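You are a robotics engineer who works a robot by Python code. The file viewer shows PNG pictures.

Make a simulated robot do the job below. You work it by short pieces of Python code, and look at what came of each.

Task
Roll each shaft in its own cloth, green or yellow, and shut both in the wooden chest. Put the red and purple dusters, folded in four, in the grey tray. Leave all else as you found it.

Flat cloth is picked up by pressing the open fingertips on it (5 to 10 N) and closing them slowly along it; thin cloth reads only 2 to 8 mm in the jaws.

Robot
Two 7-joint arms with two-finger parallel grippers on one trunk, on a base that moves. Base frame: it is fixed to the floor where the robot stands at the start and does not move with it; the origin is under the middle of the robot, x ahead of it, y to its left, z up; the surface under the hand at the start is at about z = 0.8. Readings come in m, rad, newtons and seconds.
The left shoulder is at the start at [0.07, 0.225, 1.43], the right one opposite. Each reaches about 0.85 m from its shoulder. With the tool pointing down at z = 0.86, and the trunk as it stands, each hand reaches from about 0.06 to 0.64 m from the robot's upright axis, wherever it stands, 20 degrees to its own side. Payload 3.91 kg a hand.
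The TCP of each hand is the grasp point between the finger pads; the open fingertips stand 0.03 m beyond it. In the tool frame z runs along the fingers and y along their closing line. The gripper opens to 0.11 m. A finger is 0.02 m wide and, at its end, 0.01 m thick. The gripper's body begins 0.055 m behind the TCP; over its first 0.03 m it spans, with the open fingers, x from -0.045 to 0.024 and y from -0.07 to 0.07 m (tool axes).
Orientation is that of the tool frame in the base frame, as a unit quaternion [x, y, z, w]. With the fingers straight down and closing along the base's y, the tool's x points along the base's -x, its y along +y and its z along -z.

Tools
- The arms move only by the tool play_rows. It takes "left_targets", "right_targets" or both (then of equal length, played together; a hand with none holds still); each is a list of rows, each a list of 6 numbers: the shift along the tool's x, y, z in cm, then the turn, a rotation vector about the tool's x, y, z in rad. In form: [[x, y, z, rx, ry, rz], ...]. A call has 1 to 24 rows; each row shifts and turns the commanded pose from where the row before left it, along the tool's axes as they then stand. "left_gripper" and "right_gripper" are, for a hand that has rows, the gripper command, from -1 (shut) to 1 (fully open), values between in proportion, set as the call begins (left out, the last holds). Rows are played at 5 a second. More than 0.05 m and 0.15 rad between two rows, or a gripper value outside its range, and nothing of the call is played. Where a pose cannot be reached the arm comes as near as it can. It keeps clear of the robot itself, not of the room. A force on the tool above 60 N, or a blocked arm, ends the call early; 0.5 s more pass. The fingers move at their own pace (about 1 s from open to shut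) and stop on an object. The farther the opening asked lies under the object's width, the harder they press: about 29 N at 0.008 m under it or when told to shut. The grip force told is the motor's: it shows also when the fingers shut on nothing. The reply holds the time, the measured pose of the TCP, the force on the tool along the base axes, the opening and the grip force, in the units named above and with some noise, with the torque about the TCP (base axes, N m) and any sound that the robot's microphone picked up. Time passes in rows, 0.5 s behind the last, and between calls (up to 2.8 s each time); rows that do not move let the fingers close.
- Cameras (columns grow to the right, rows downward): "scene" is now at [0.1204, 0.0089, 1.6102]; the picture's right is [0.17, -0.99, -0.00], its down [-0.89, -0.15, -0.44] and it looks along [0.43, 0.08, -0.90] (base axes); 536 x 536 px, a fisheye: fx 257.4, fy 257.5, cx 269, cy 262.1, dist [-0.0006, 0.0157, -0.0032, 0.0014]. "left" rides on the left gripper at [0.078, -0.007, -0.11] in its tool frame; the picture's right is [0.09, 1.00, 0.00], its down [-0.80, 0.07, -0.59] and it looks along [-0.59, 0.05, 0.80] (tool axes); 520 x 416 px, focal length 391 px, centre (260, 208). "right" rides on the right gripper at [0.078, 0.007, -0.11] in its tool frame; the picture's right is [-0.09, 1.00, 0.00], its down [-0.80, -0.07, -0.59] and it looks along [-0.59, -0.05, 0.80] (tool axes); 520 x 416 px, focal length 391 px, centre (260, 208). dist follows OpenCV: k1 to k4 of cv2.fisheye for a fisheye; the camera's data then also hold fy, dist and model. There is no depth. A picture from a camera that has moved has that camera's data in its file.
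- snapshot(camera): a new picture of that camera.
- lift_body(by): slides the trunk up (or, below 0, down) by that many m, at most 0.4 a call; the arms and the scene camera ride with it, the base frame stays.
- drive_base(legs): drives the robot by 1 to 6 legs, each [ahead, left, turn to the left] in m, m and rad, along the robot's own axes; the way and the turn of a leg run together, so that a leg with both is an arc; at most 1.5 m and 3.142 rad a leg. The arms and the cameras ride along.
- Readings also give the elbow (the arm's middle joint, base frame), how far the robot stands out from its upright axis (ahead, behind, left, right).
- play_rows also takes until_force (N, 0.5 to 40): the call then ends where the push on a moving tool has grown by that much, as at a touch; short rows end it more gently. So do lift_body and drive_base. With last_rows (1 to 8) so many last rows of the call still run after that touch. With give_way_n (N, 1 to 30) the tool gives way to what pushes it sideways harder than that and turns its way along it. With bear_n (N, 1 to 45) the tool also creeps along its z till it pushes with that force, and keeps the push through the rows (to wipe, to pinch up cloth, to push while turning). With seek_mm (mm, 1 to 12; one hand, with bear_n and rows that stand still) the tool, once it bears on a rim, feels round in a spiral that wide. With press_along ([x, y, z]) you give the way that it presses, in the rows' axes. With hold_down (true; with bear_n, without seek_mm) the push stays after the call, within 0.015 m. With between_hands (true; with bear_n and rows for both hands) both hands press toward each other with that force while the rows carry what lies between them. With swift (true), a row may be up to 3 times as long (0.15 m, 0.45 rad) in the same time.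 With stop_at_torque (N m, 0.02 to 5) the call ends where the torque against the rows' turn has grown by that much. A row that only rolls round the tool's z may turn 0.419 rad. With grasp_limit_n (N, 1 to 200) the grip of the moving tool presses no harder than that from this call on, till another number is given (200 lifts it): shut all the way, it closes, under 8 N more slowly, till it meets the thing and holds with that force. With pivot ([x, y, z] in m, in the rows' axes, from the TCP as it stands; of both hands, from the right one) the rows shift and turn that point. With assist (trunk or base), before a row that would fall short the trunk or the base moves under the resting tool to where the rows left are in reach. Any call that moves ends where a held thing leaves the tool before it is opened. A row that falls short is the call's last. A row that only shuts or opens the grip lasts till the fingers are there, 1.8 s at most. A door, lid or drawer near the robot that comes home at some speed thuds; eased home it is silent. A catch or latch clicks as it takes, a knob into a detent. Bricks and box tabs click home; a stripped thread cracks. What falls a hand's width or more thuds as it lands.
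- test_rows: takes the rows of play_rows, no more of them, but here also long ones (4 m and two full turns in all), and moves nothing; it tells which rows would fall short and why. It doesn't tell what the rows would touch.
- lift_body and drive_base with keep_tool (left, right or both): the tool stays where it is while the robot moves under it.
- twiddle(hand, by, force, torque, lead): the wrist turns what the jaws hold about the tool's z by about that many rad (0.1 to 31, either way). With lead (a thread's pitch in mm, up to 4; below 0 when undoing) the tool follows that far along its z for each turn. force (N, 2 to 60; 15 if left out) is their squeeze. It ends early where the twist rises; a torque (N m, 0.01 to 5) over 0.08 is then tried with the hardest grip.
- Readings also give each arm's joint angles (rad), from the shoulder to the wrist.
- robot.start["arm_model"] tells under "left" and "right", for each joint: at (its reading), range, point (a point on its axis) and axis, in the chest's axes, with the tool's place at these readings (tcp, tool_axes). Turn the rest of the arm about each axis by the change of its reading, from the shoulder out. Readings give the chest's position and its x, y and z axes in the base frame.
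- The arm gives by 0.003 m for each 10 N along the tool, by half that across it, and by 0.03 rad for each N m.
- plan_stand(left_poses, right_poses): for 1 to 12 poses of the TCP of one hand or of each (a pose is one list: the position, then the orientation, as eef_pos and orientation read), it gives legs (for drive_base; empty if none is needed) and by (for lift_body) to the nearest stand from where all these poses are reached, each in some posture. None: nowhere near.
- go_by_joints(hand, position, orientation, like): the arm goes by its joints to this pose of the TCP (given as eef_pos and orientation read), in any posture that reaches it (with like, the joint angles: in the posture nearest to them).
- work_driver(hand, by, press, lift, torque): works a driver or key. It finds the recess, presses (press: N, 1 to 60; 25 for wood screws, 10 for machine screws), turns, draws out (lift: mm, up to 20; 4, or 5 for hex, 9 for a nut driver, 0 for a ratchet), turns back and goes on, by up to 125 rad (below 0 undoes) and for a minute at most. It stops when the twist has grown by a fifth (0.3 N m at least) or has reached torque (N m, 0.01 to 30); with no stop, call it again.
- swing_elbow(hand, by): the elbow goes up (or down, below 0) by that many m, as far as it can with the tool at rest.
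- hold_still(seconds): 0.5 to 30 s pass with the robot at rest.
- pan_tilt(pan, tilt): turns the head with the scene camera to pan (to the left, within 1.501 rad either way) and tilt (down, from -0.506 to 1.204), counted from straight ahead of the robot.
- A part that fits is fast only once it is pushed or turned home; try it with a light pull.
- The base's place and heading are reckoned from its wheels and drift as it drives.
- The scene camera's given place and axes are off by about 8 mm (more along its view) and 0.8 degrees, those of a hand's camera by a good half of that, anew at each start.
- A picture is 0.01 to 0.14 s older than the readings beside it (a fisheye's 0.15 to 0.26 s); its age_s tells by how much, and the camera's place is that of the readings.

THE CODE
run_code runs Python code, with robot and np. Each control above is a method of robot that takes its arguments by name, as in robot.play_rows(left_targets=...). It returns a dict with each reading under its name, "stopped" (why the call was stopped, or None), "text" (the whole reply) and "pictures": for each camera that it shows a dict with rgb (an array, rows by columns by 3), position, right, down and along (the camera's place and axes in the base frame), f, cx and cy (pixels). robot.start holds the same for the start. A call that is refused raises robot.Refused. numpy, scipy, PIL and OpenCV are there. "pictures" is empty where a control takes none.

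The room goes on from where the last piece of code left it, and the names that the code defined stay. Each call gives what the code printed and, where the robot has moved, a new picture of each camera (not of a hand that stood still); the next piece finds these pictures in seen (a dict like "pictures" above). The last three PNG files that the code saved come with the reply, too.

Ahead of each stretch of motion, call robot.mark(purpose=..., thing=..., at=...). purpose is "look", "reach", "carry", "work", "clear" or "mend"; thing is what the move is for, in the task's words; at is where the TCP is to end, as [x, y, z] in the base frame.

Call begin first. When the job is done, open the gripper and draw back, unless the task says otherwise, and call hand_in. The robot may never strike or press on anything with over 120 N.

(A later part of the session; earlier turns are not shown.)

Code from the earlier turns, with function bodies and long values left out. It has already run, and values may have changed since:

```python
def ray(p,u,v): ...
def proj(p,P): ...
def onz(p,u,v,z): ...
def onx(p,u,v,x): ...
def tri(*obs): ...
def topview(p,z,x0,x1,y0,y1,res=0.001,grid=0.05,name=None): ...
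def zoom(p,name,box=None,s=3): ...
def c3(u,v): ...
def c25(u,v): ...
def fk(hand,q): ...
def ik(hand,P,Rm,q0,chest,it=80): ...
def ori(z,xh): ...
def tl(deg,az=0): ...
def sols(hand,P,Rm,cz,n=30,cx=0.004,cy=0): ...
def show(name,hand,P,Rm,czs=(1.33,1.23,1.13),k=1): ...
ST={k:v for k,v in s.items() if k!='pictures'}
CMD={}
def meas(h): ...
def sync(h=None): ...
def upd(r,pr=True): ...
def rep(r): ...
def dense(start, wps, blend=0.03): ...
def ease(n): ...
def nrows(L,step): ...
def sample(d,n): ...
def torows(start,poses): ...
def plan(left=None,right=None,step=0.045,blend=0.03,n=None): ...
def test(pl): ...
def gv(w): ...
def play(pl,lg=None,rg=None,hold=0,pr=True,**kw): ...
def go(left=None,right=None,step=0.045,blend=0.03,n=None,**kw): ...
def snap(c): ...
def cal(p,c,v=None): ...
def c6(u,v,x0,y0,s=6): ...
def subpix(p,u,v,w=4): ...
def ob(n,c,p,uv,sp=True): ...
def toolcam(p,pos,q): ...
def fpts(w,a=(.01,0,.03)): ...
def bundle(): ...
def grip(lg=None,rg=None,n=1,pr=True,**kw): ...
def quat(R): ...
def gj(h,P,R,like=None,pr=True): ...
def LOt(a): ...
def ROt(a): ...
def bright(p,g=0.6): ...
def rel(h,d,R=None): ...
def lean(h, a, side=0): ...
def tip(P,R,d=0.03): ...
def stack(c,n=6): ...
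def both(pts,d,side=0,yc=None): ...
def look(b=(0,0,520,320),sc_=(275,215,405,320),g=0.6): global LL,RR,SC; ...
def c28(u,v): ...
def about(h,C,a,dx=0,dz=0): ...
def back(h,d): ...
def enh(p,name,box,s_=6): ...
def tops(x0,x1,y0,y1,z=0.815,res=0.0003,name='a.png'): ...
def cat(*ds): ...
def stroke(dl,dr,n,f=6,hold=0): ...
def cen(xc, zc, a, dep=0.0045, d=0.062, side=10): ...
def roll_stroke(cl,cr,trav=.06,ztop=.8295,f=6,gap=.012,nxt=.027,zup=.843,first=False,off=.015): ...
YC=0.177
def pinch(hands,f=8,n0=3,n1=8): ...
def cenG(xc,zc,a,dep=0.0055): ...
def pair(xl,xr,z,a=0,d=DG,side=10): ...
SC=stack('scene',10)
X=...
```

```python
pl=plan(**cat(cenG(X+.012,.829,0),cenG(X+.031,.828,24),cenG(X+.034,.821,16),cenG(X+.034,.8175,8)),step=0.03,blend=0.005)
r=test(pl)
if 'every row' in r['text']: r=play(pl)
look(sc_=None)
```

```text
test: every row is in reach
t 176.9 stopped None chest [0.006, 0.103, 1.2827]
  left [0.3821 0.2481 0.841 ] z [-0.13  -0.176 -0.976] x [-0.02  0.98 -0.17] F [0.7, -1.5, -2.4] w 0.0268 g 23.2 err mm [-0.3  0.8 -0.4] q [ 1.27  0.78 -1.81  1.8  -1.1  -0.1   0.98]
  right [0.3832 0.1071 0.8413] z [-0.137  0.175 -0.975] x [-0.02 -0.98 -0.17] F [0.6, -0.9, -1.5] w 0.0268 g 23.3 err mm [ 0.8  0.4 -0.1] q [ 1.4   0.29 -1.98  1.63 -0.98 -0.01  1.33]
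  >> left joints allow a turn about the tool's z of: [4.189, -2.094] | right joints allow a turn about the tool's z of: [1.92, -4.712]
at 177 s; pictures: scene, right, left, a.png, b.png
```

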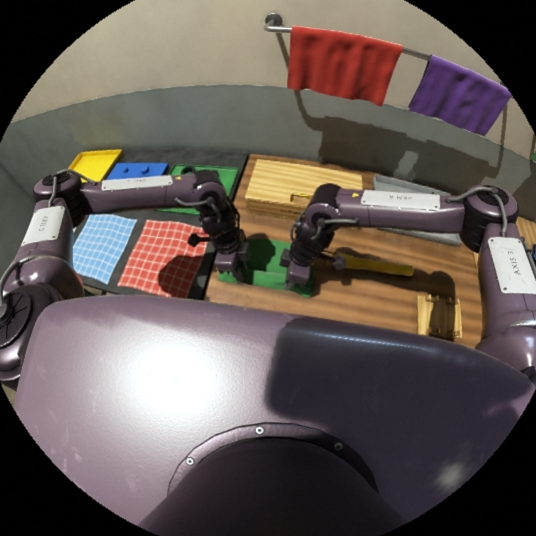

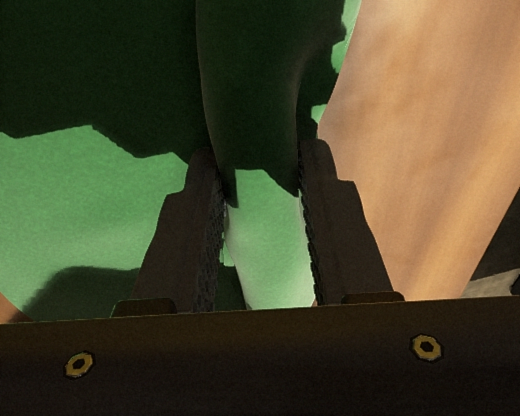

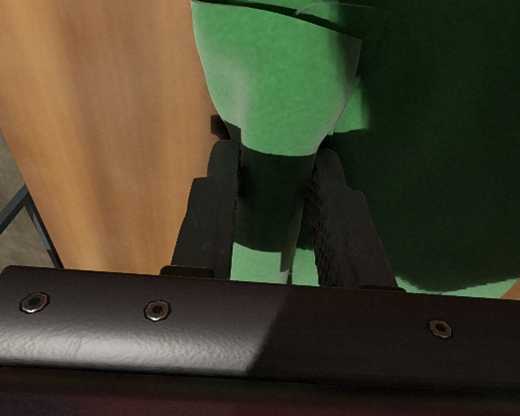

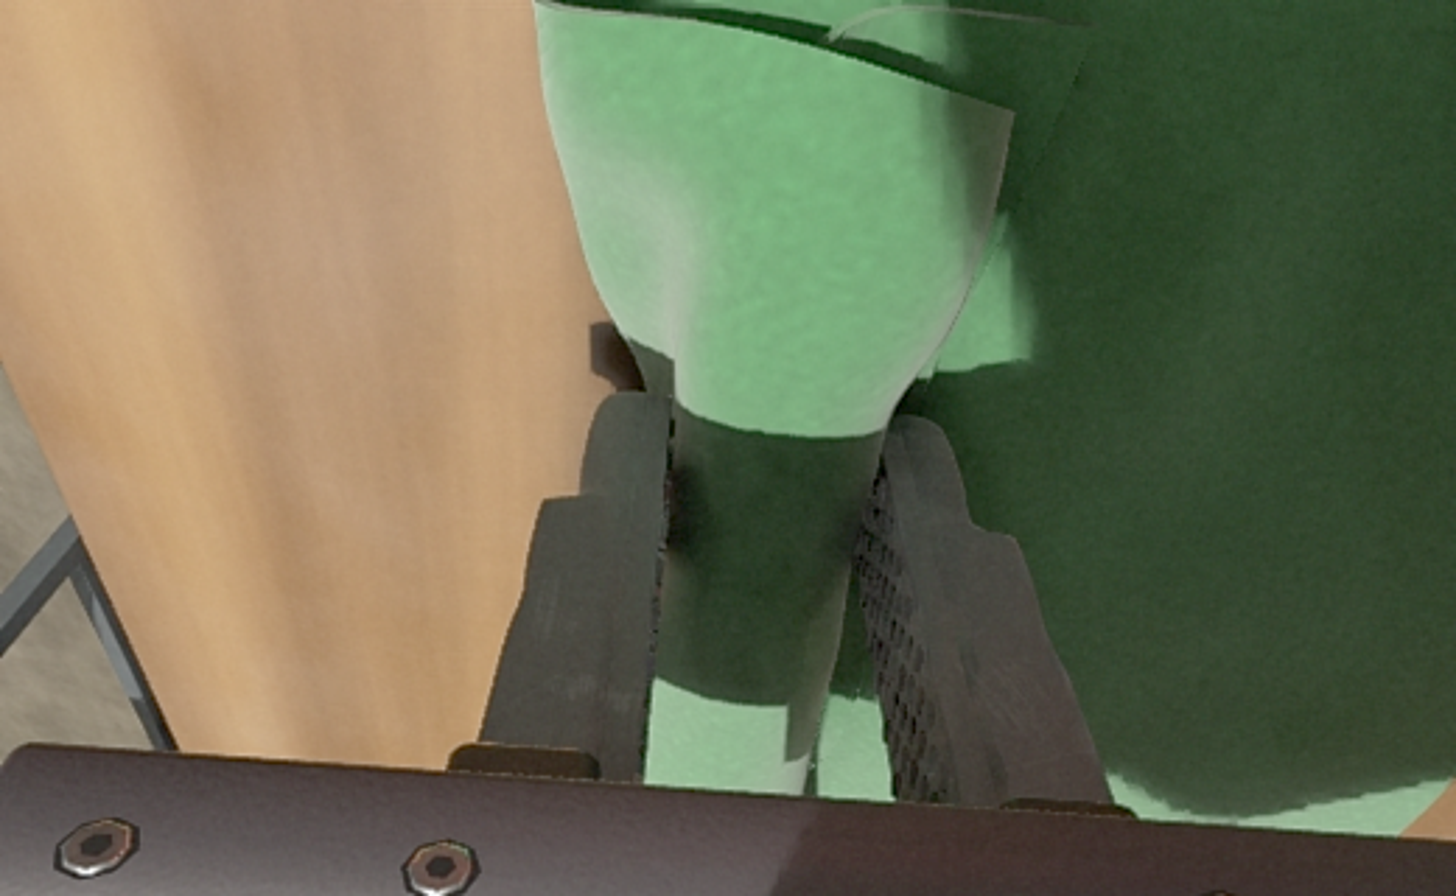

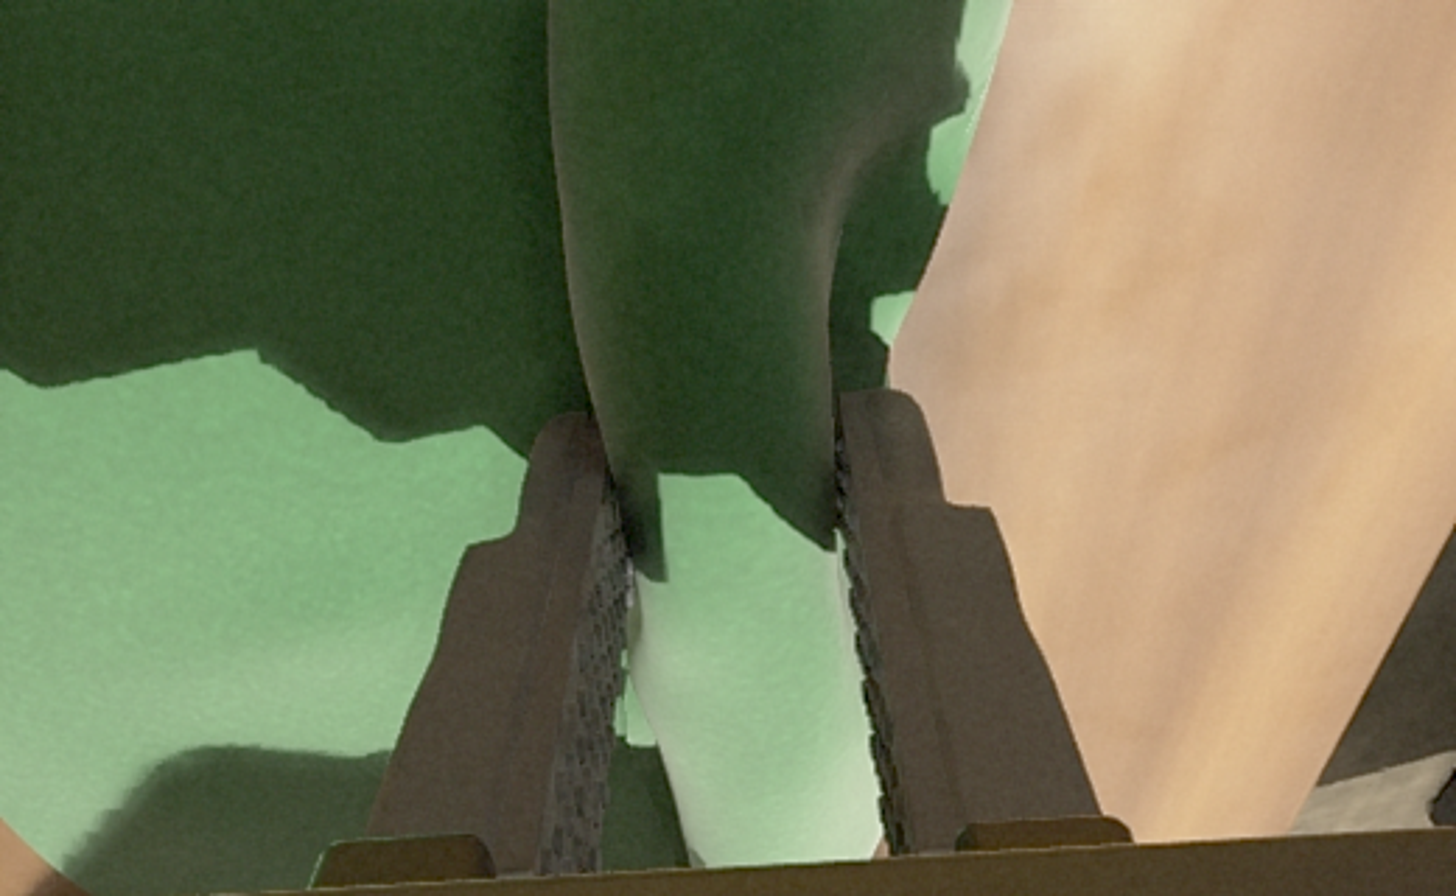

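```python
look()
```

```text
at 177 s; pictures: a.png, b.png, c.png
```

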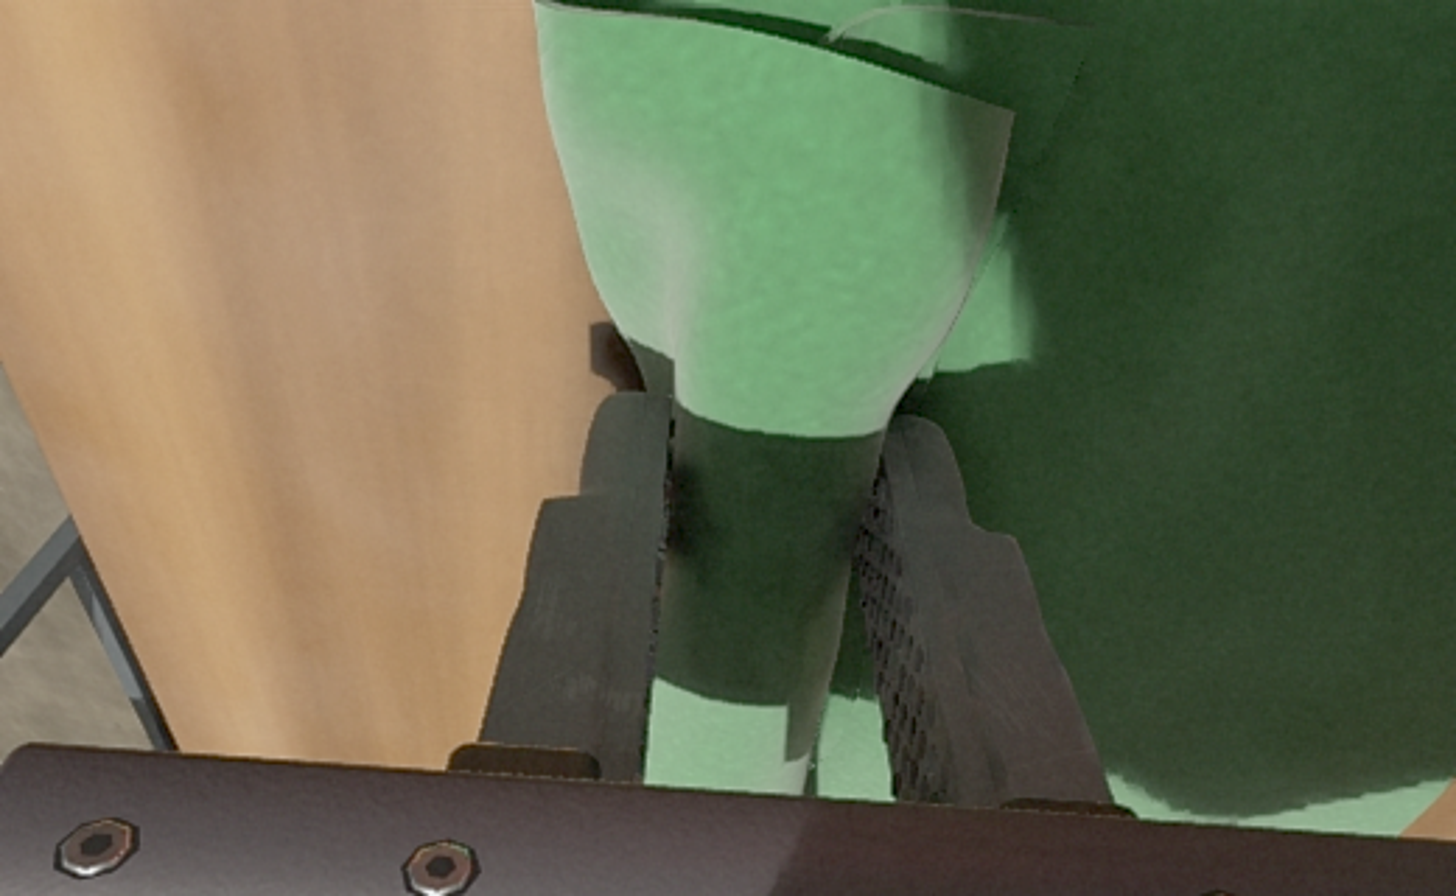

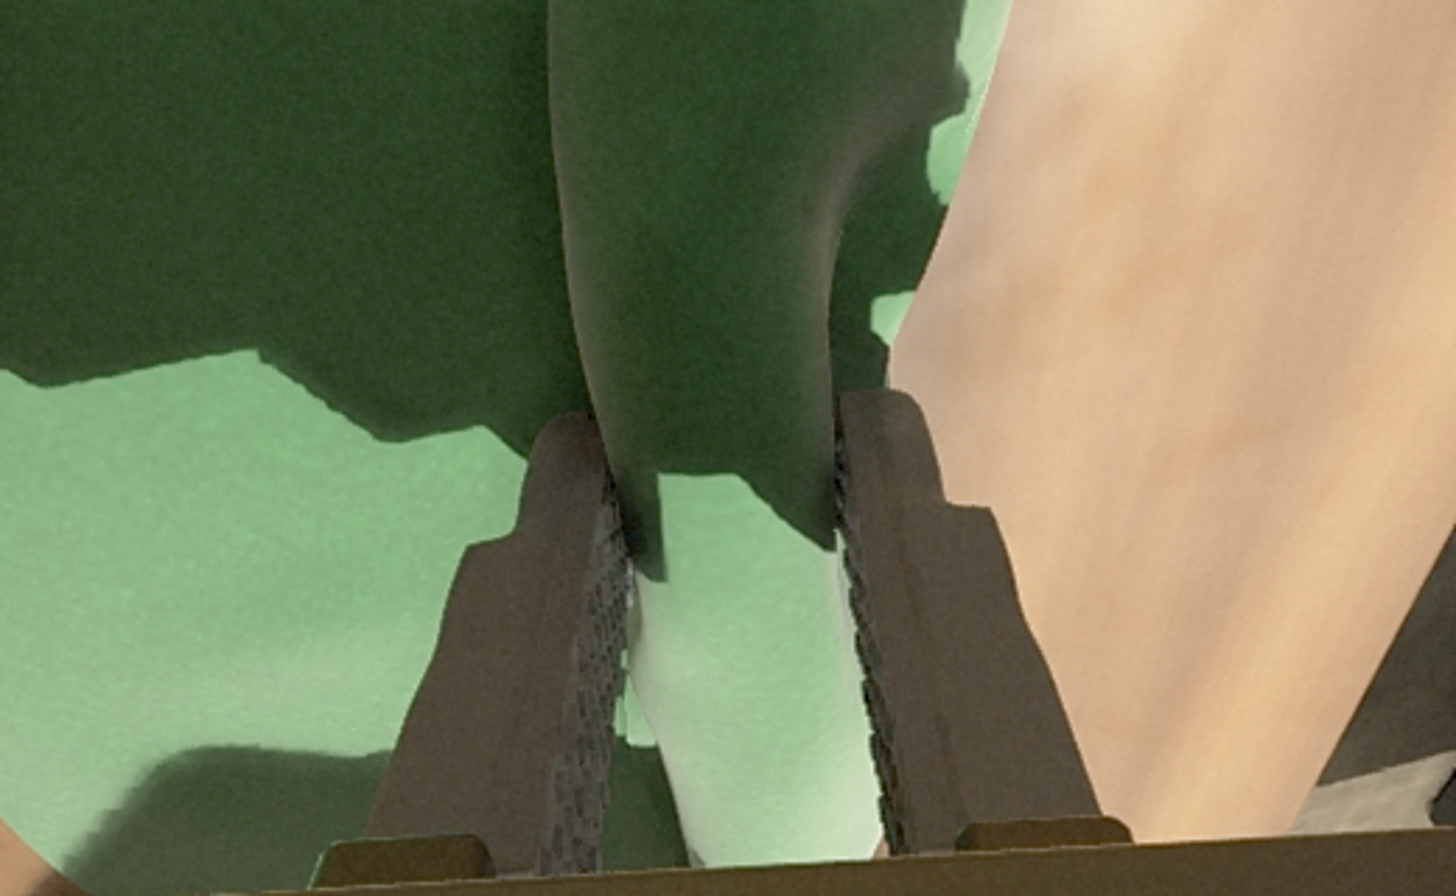

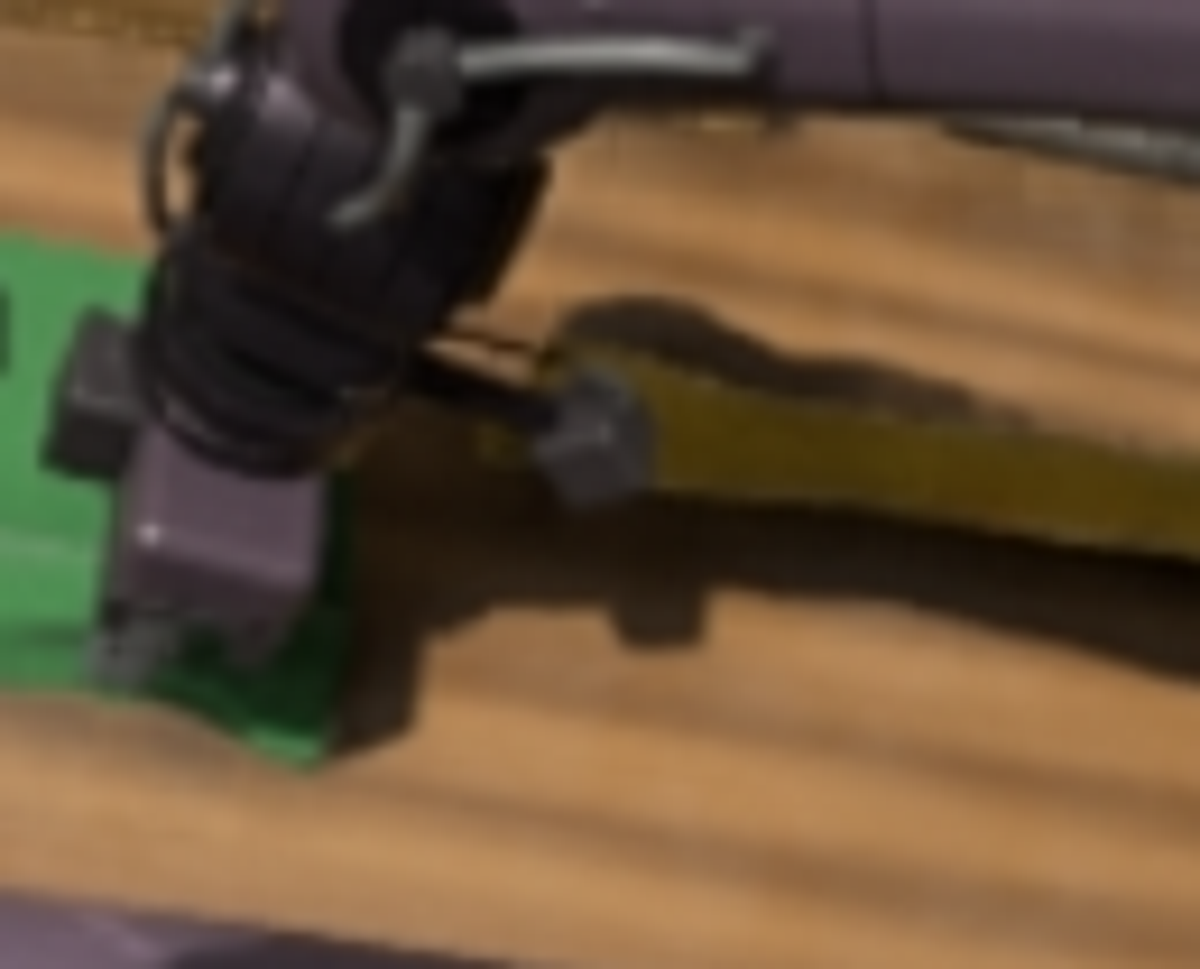

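```python
c=0.379;GAP=0.010;OFF=0.013
robot.mark(purpose='work',thing='steel shaft in green cloth',at=[c-OFF,0.248,0.859])
r=go(**cenG(c,0.8158,8),n=2)
for h,k in(('left','lg'),('right','rg')):
    up=pair(c+.001,c+.001,0.838,4)[h]
    pl={h:[CMD[h]]*3+plan(**{h:up},n=2)[h]}
    r=play(pl,**{k:0.036},grasp_limit_n=200,pr=False)
    if r['stopped']:break
    pl=plan(**{h:pair(c-OFF,c-OFF,0.838)[h]},n=3);e=pl[h][-1]
    pl[h]+= [pair(c-OFF,c-OFF,z)[h][0] for z in(0.834,0.831,0.829)]
    r=play(pl,**{k:GAP})
    if r['stopped']:break
look()
```

```text
t 177.5 stopped None chest [0.0056, 0.1028, 1.2828]
  left [0.3819 0.2478 0.8401] z [-0.13  -0.176 -0.976] x [-0.02  0.98 -0.17] F [0.2, -0.2, 0.4] w 0.0268 g 23.1 err mm [-0.5  0.5  0.4] q [ 1.26  0.78 -1.81  1.8  -1.09 -0.11  0.98]
  right [0.3831 0.1068 0.8405] z [-0.137  0.175 -0.975] x [-0.02 -0.98 -0.17] F [-0.4, 1.3, 1.0] w 0.0268 g 23.7 err mm [0.7 0.1 0.8] q [ 1.4   0.29 -1.98  1.63 -0.98 -0.01  1.33]
  >> left joints allow a turn about the tool's z of: [4.189, -2.094] | right joints allow a turn about the tool's z of: [1.92, -4.712]
t 181.7 stopped None chest [0.0051, 0.1028, 1.2827]
  left [0.3663 0.2485 0.8588] z [ 0.007 -0.173 -0.985] x [ 0.    0.98 -0.17] F [0.4, 0.3, 5.7] w 0.0096 g 0.1 err mm [0.3 0.3 0.3] q [ 1.26  0.88 -1.8   2.   -1.05 -0.29  1.02]
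  right [0.383  0.1064 0.8405] z [-0.139  0.173 -0.975] x [-0.02 -0.98 -0.17] F [0.1, 0.2, 1.0] w 0.0268 g 23.3 err mm [ 0.6 -0.3  0.8] q [ 1.4   0.29 -1.98  1.62 -0.98 -0.01  1.32]
  >> left joints allow a turn about the tool's z of: [4.189, -2.094]
t 185.2 stopped None chest [0.0045, 0.1026, 1.2828]
  left [0.3662 0.2485 0.859 ] z [ 0.007 -0.173 -0.985] x [-0.    0.98 -0.17] F [0.4, -0.3, 3.8] w 0.0096 g 0.0 err mm [0.2 0.3 0.5] q [ 1.26  0.88 -1.8   2.   -1.05 -0.29  1.01]
  right [0.3658 0.1056 0.8594] z [-0.     0.177 -0.984] x [ 0.   -0.98 -0.18] F [0.2, -1.4, 4.8] w 0.0095 g 0.1 err mm [-0.2 -0.2  0.9] q [ 1.43  0.34 -1.97  1.82 -0.98 -0.22  1.42]
  >> right joints allow a turn about the tool's z of: [1.745, -4.712]
at 185 s; pictures: scene, right, left, a.png, b.png, c.png
```

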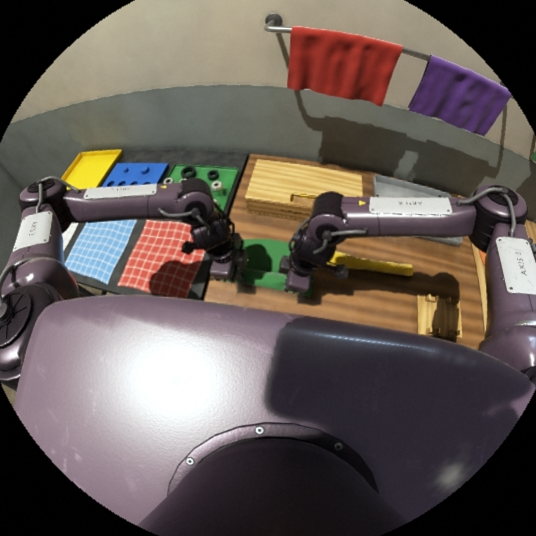

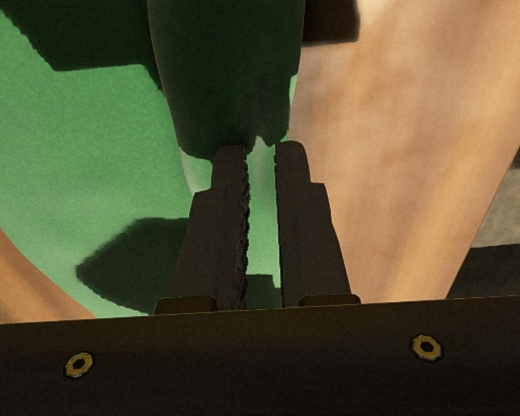

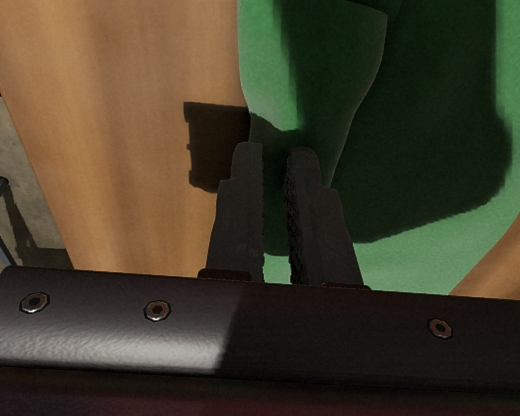

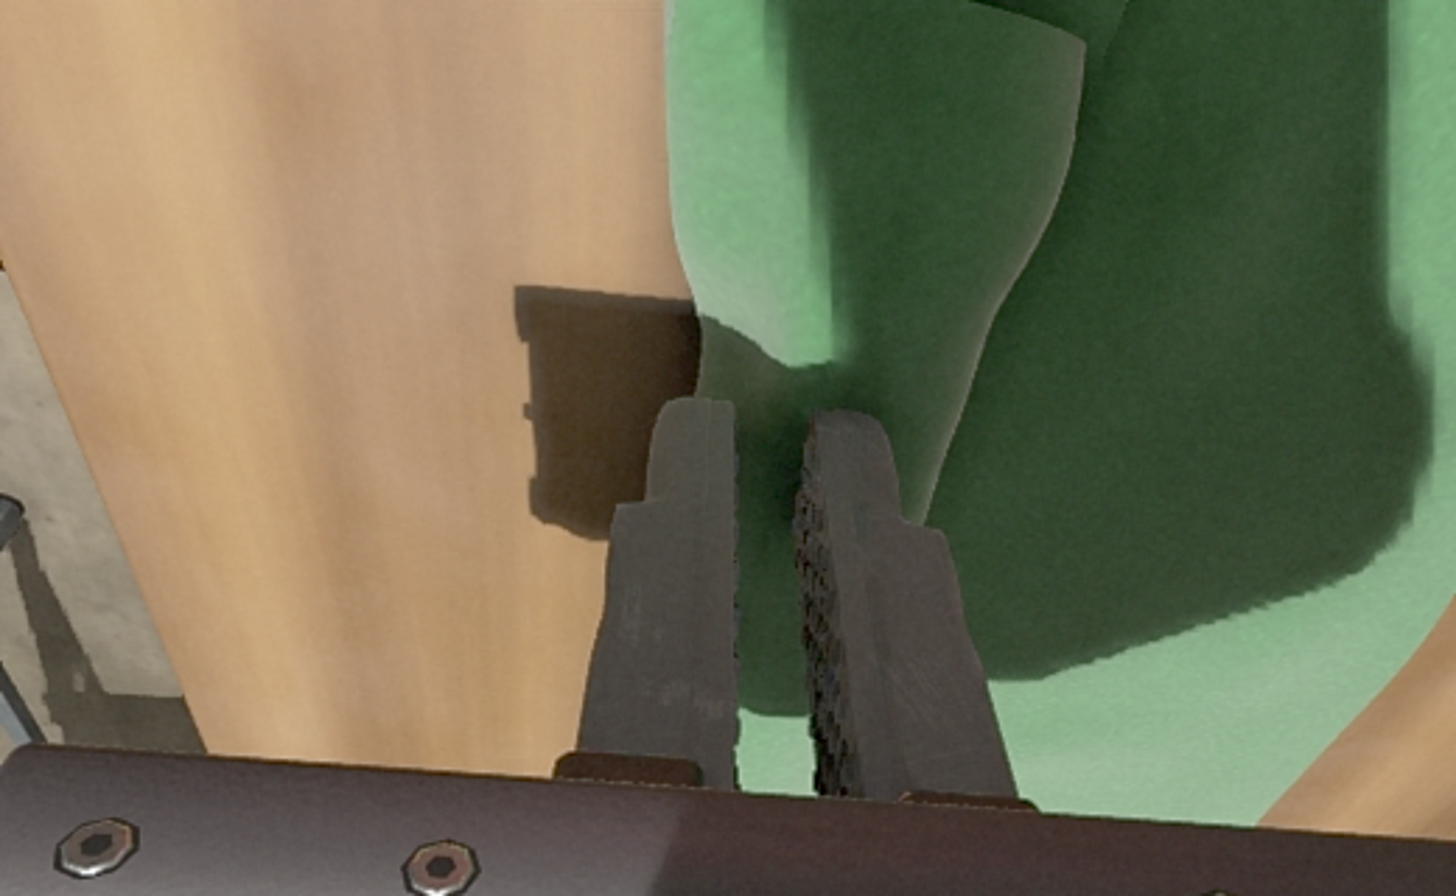

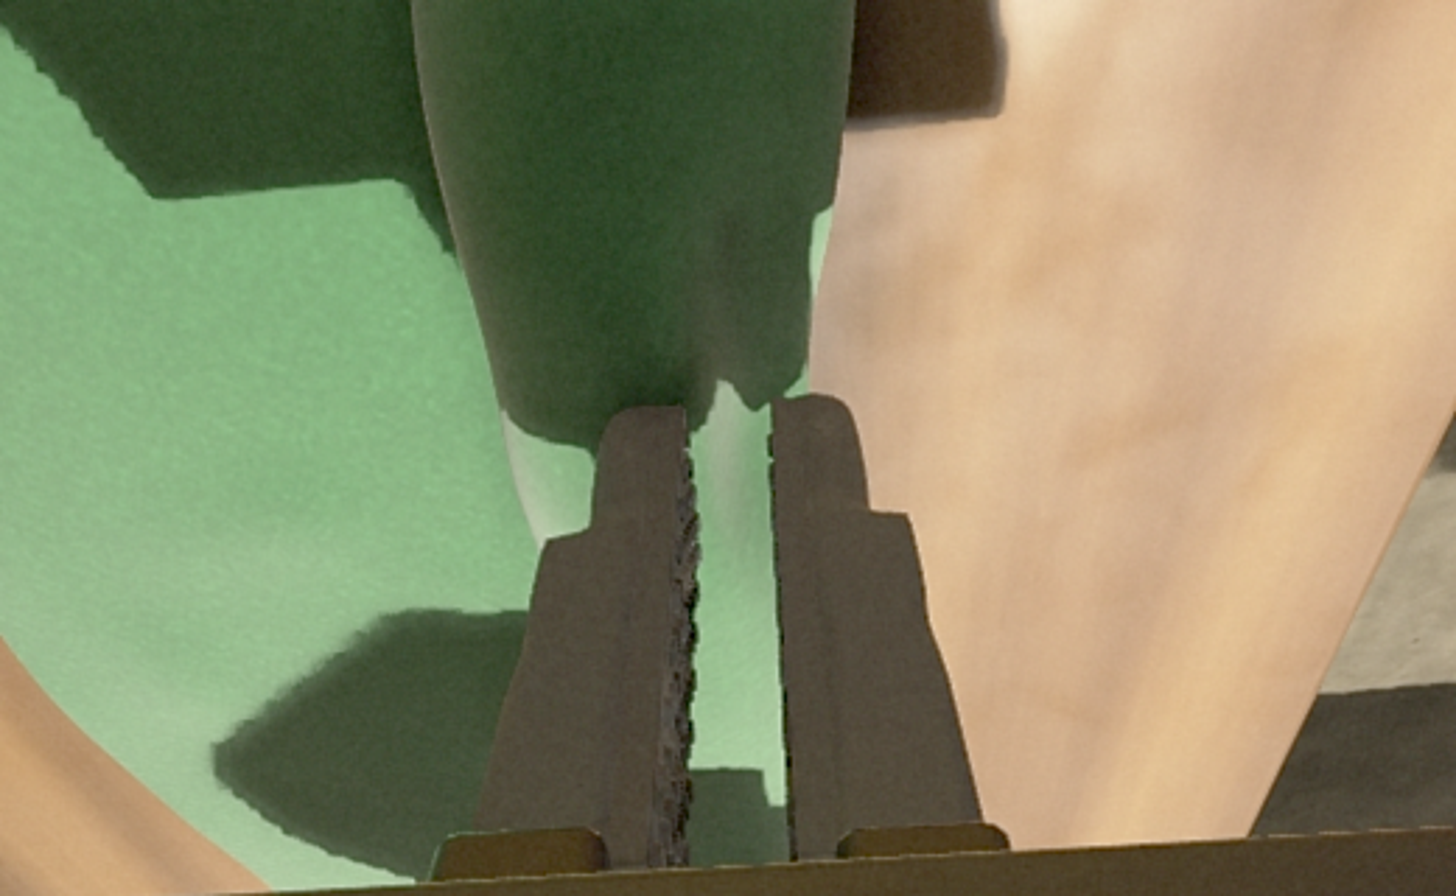

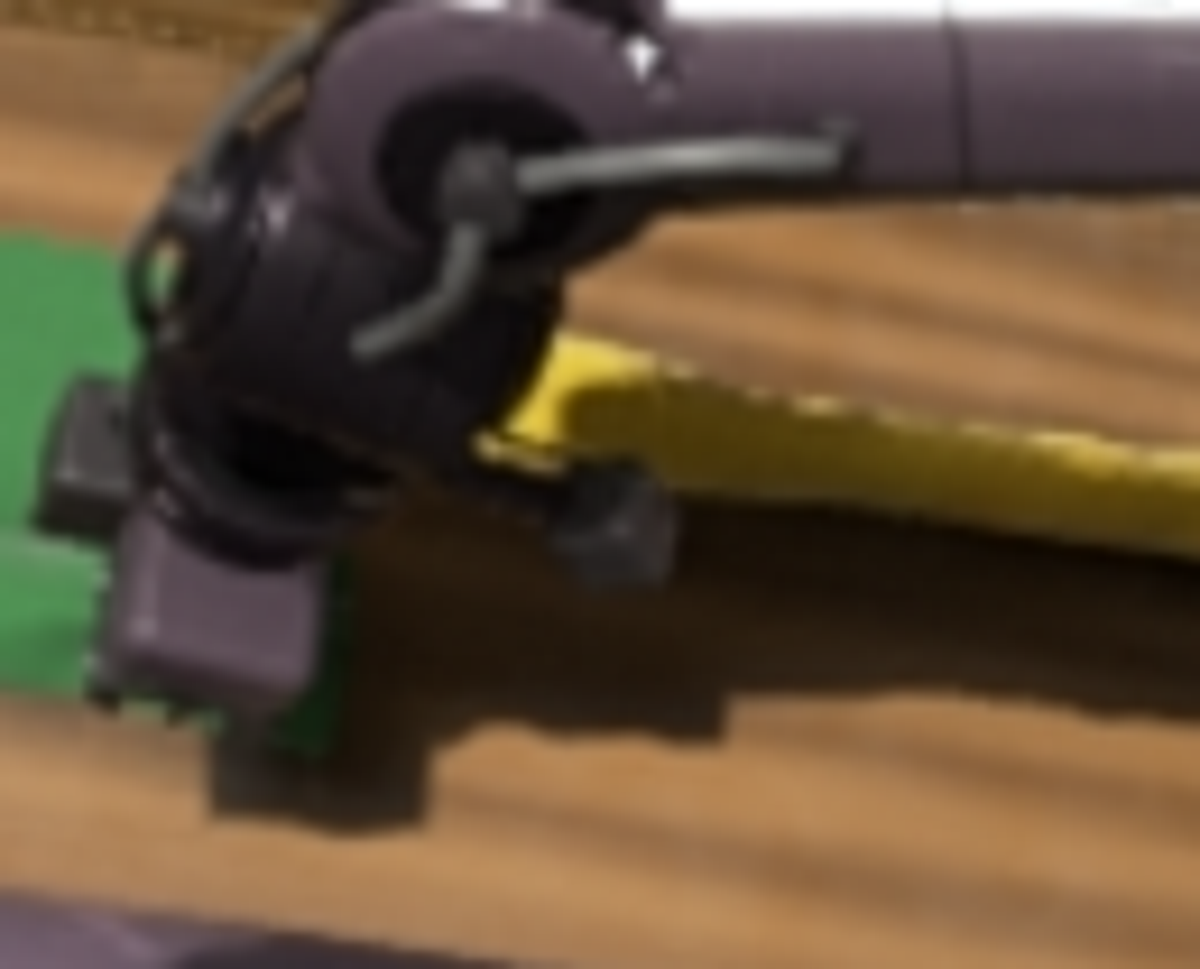

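```python
robot.mark(purpose='work',thing='steel shaft in green cloth',at=[c-OFF+.05,0.248,0.859])
r=go(**pair(c-OFF+.05,c-OFF+.05,0.8285),n=10)
look(sc_=None);tops(0.34,0.52,0.02,0.34,z=0.82,name='c.png')
```

```text
t 187.5 stopped None chest [0.0052, 0.1026, 1.2822]
  left [0.4159 0.2482 0.8593] z [ 0.004 -0.173 -0.985] x [ 0.    0.98 -0.17] F [-0.6, -0.9, 3.5] w 0.0096 g 0.1 err mm [-0.1 -0.   1.3] q [ 1.29  0.81 -1.76  1.83 -1.08 -0.2   0.95]
  right [0.4163 0.1058 0.8587] z [-0.     0.175 -0.985] x [ 0.   -0.98 -0.17] F [0.0, -0.9, 3.8] w 0.0096 g 0.1 err mm [0.3 0.  0.7] q [ 1.45  0.3  -1.97  1.66 -0.97 -0.11  1.32]
  >> left joints allow a turn about the tool's z of: [4.189, -2.094] | right joints allow a turn about the tool's z of: [1.92, -4.712]
at 188 s; pictures: scene, right, left, a.png, b.png, c.png
```

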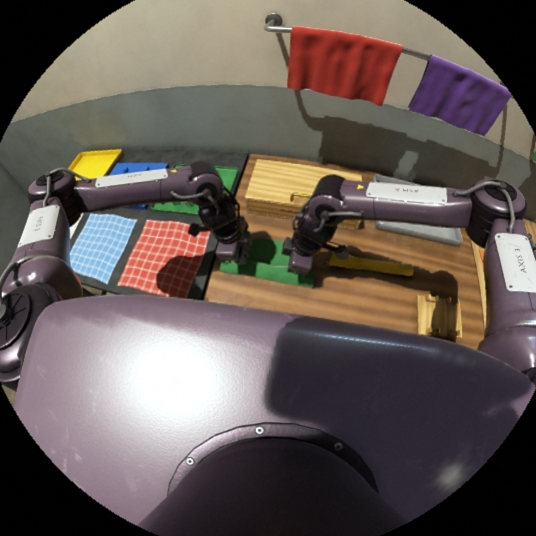

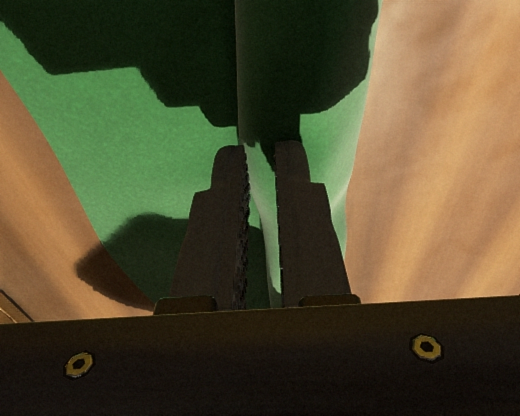

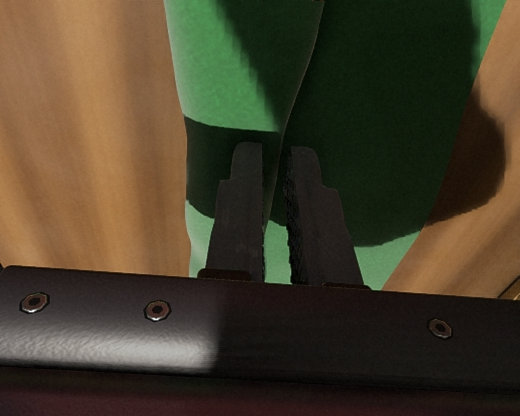

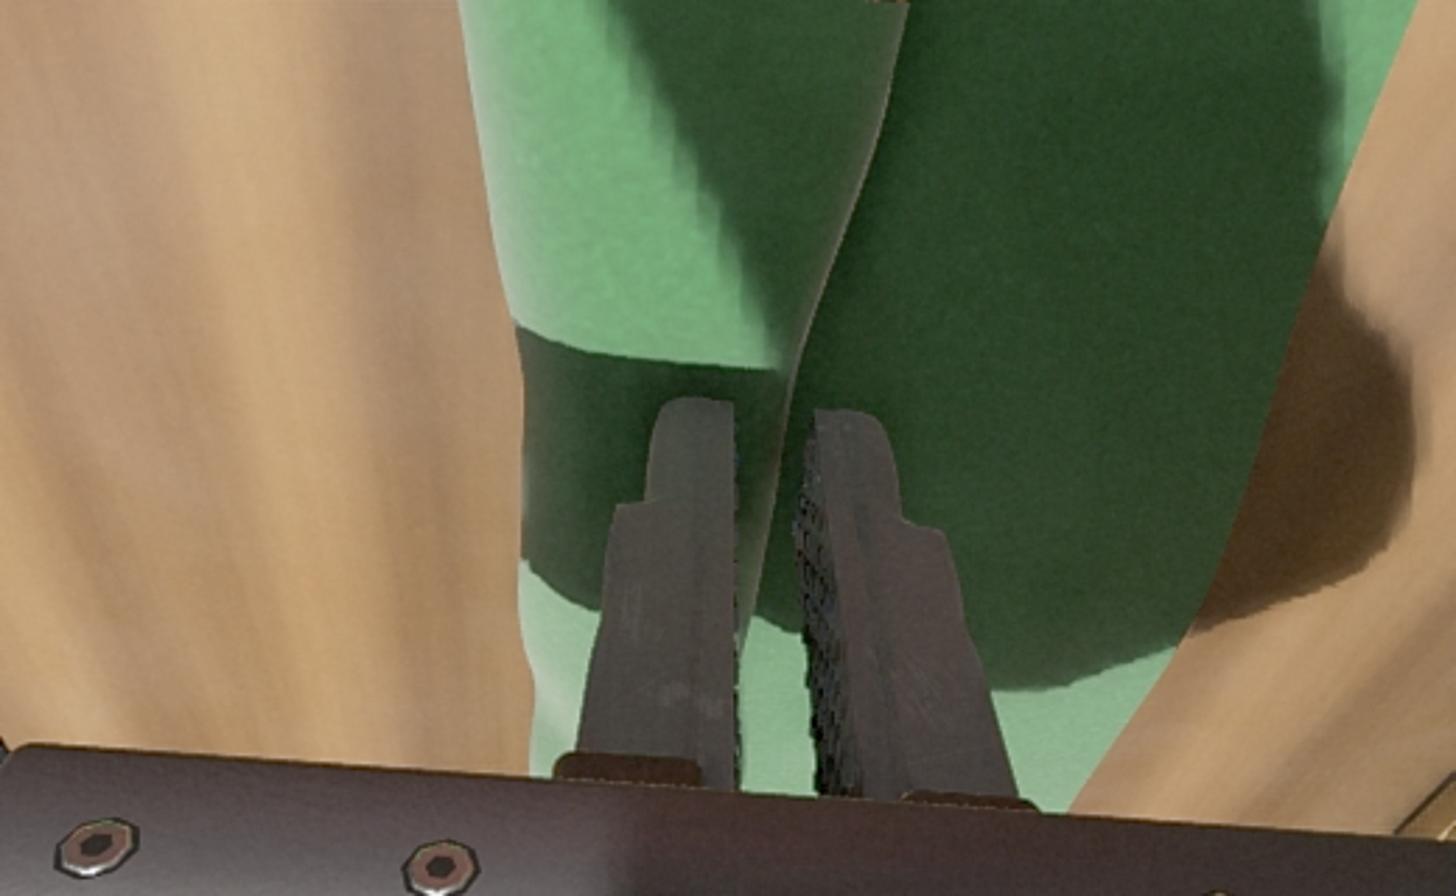

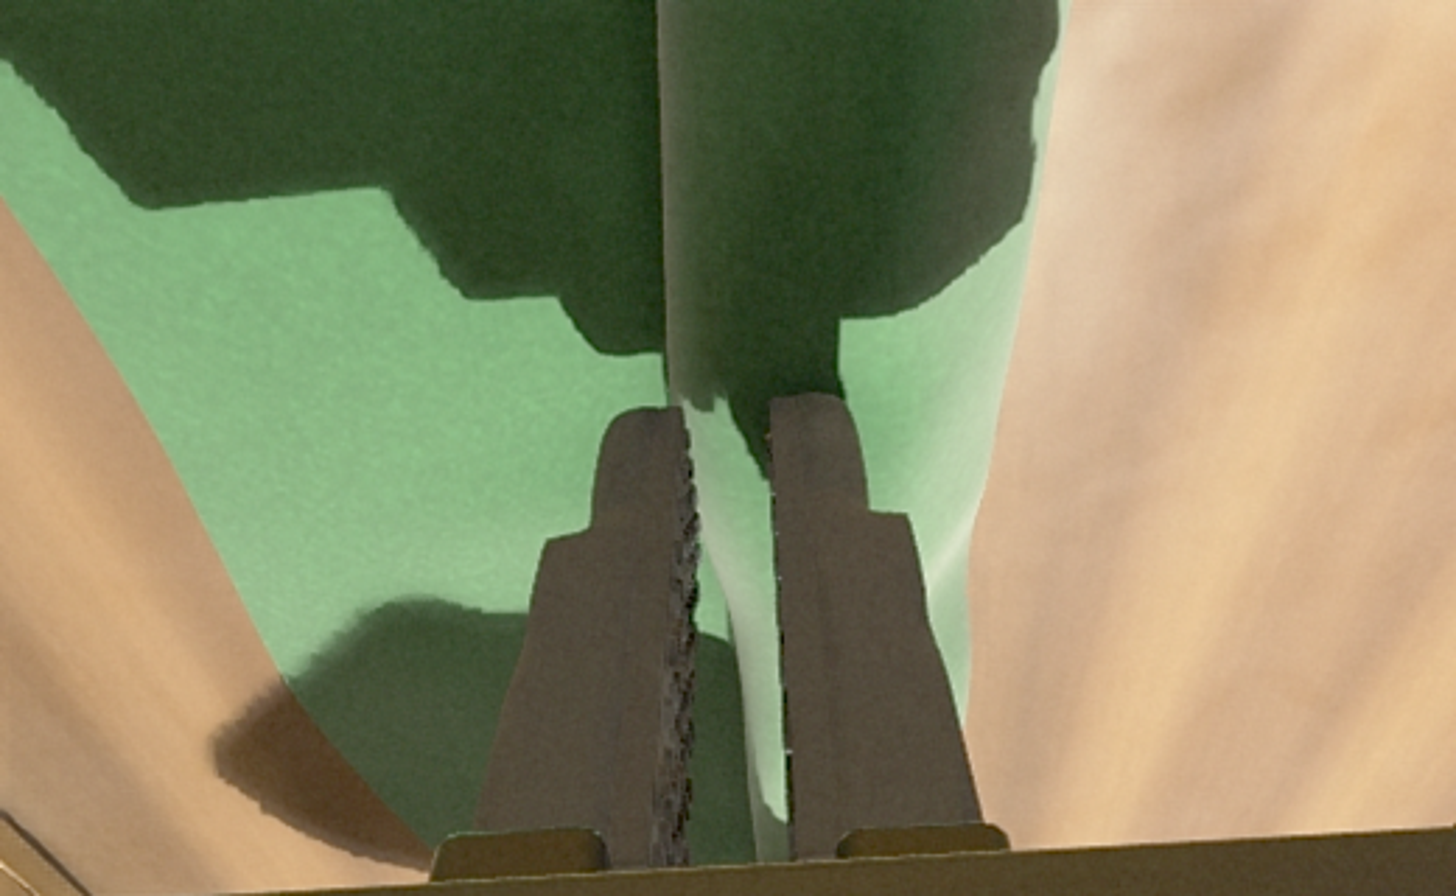

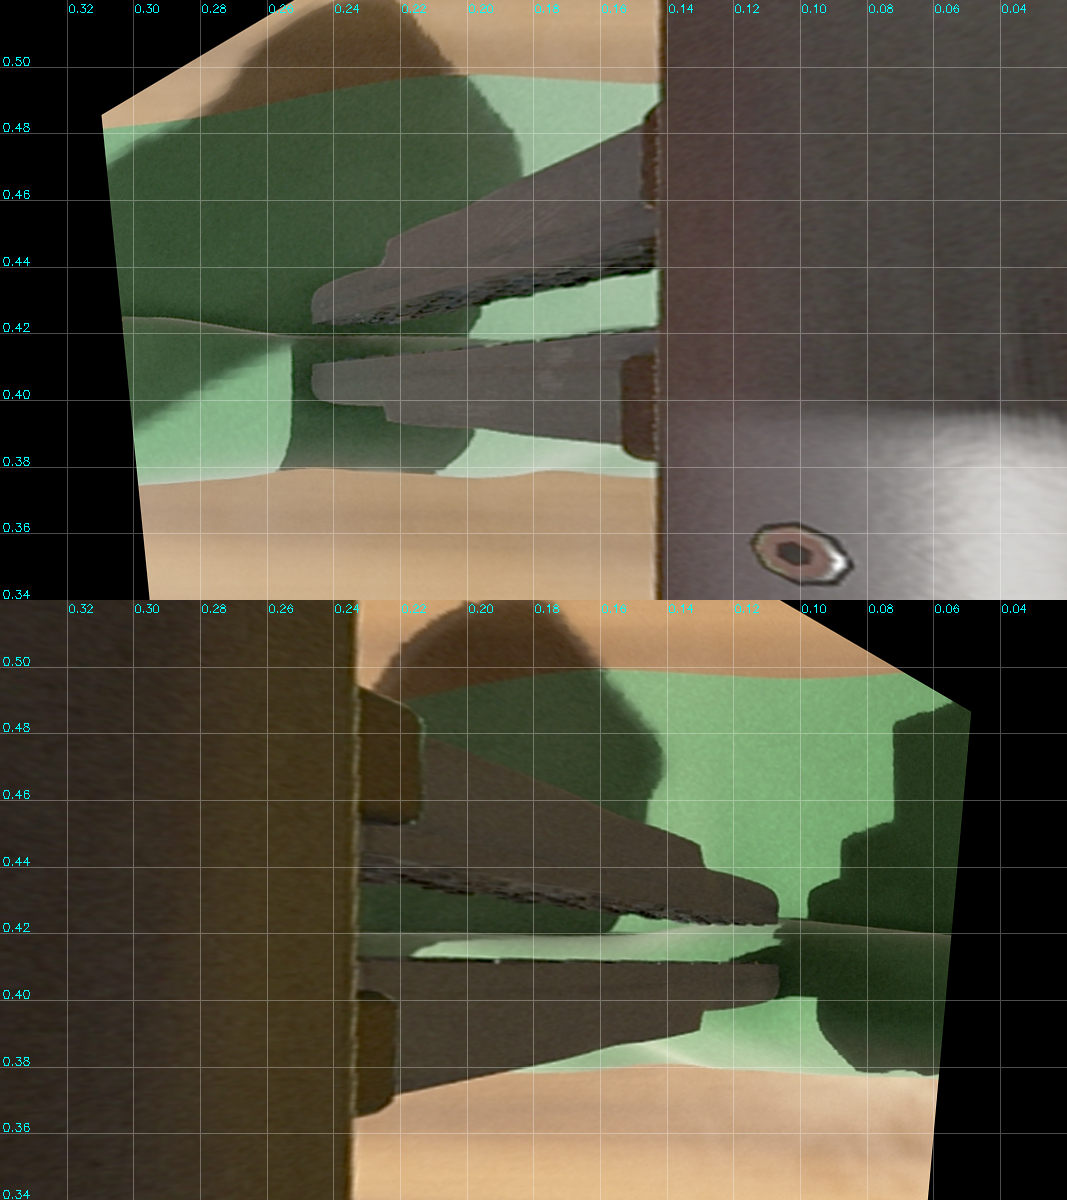

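```python
def step_stroke(cl,cr,trav=.05,z=.8285,zu=.840,stag=True,n=8):
    pl={}
    for h,cc in(('left',cl),('right',cr)):
        x0=(CMD[h][0]+.03*CMD[h][1][:,2])[0];x1=cc-OFF
        P=lambda x,zz:pair(x,x,zz)[h][0]
        hop=[P(x0-.001,zu-.003),P((x0+x1)/2,zu+.002),P(x1,zu-.002),P(x1,z+.002),P(x1,z)]
        pre=(hop+[hop[-1]]*5 if h=='left' else [CMD[h]]*5+hop) if stag else hop
        pl[h]=pre+[P(x1+trav*(i+1)/n,z) for i in range(n)]
    return play(pl)
robot.mark(purpose='work',thing='steel shaft in green cloth',at=[0.441,0.248,0.859])
r=step_stroke(0.404,0.406)
look(sc_=None);tops(0.36,0.54,0.02,0.34,z=0.82,name='c.png')
```

```text
t 191.5 stopped None chest [0.0055, 0.1026, 1.2821]
  left [0.4406 0.2482 0.8585] z [ 0.004 -0.173 -0.985] x [-0.    0.98 -0.17] F [-3.4, -2.6, 1.5] w 0.0096 g 0.1 err mm [-0.4 -0.   0.5] q [ 1.31  0.76 -1.77  1.74 -1.08 -0.15  0.92]
  right [0.4431 0.106  0.8587] z [-0.004  0.176 -0.984] x [ 0.   -0.98 -0.18] F [-1.3, 0.2, 1.5] w 0.0097 g 0.1 err mm [0.1 0.2 0.7] q [ 1.46  0.28 -1.97  1.56 -0.97 -0.05  1.26]
  >> left joints allow a turn about the tool's z of: [4.189, -2.269] | right joints allow a turn about the tool's z of: [1.92, -4.538]
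at 192 s; pictures: scene, right, left, a.png, b.png, c.png
```

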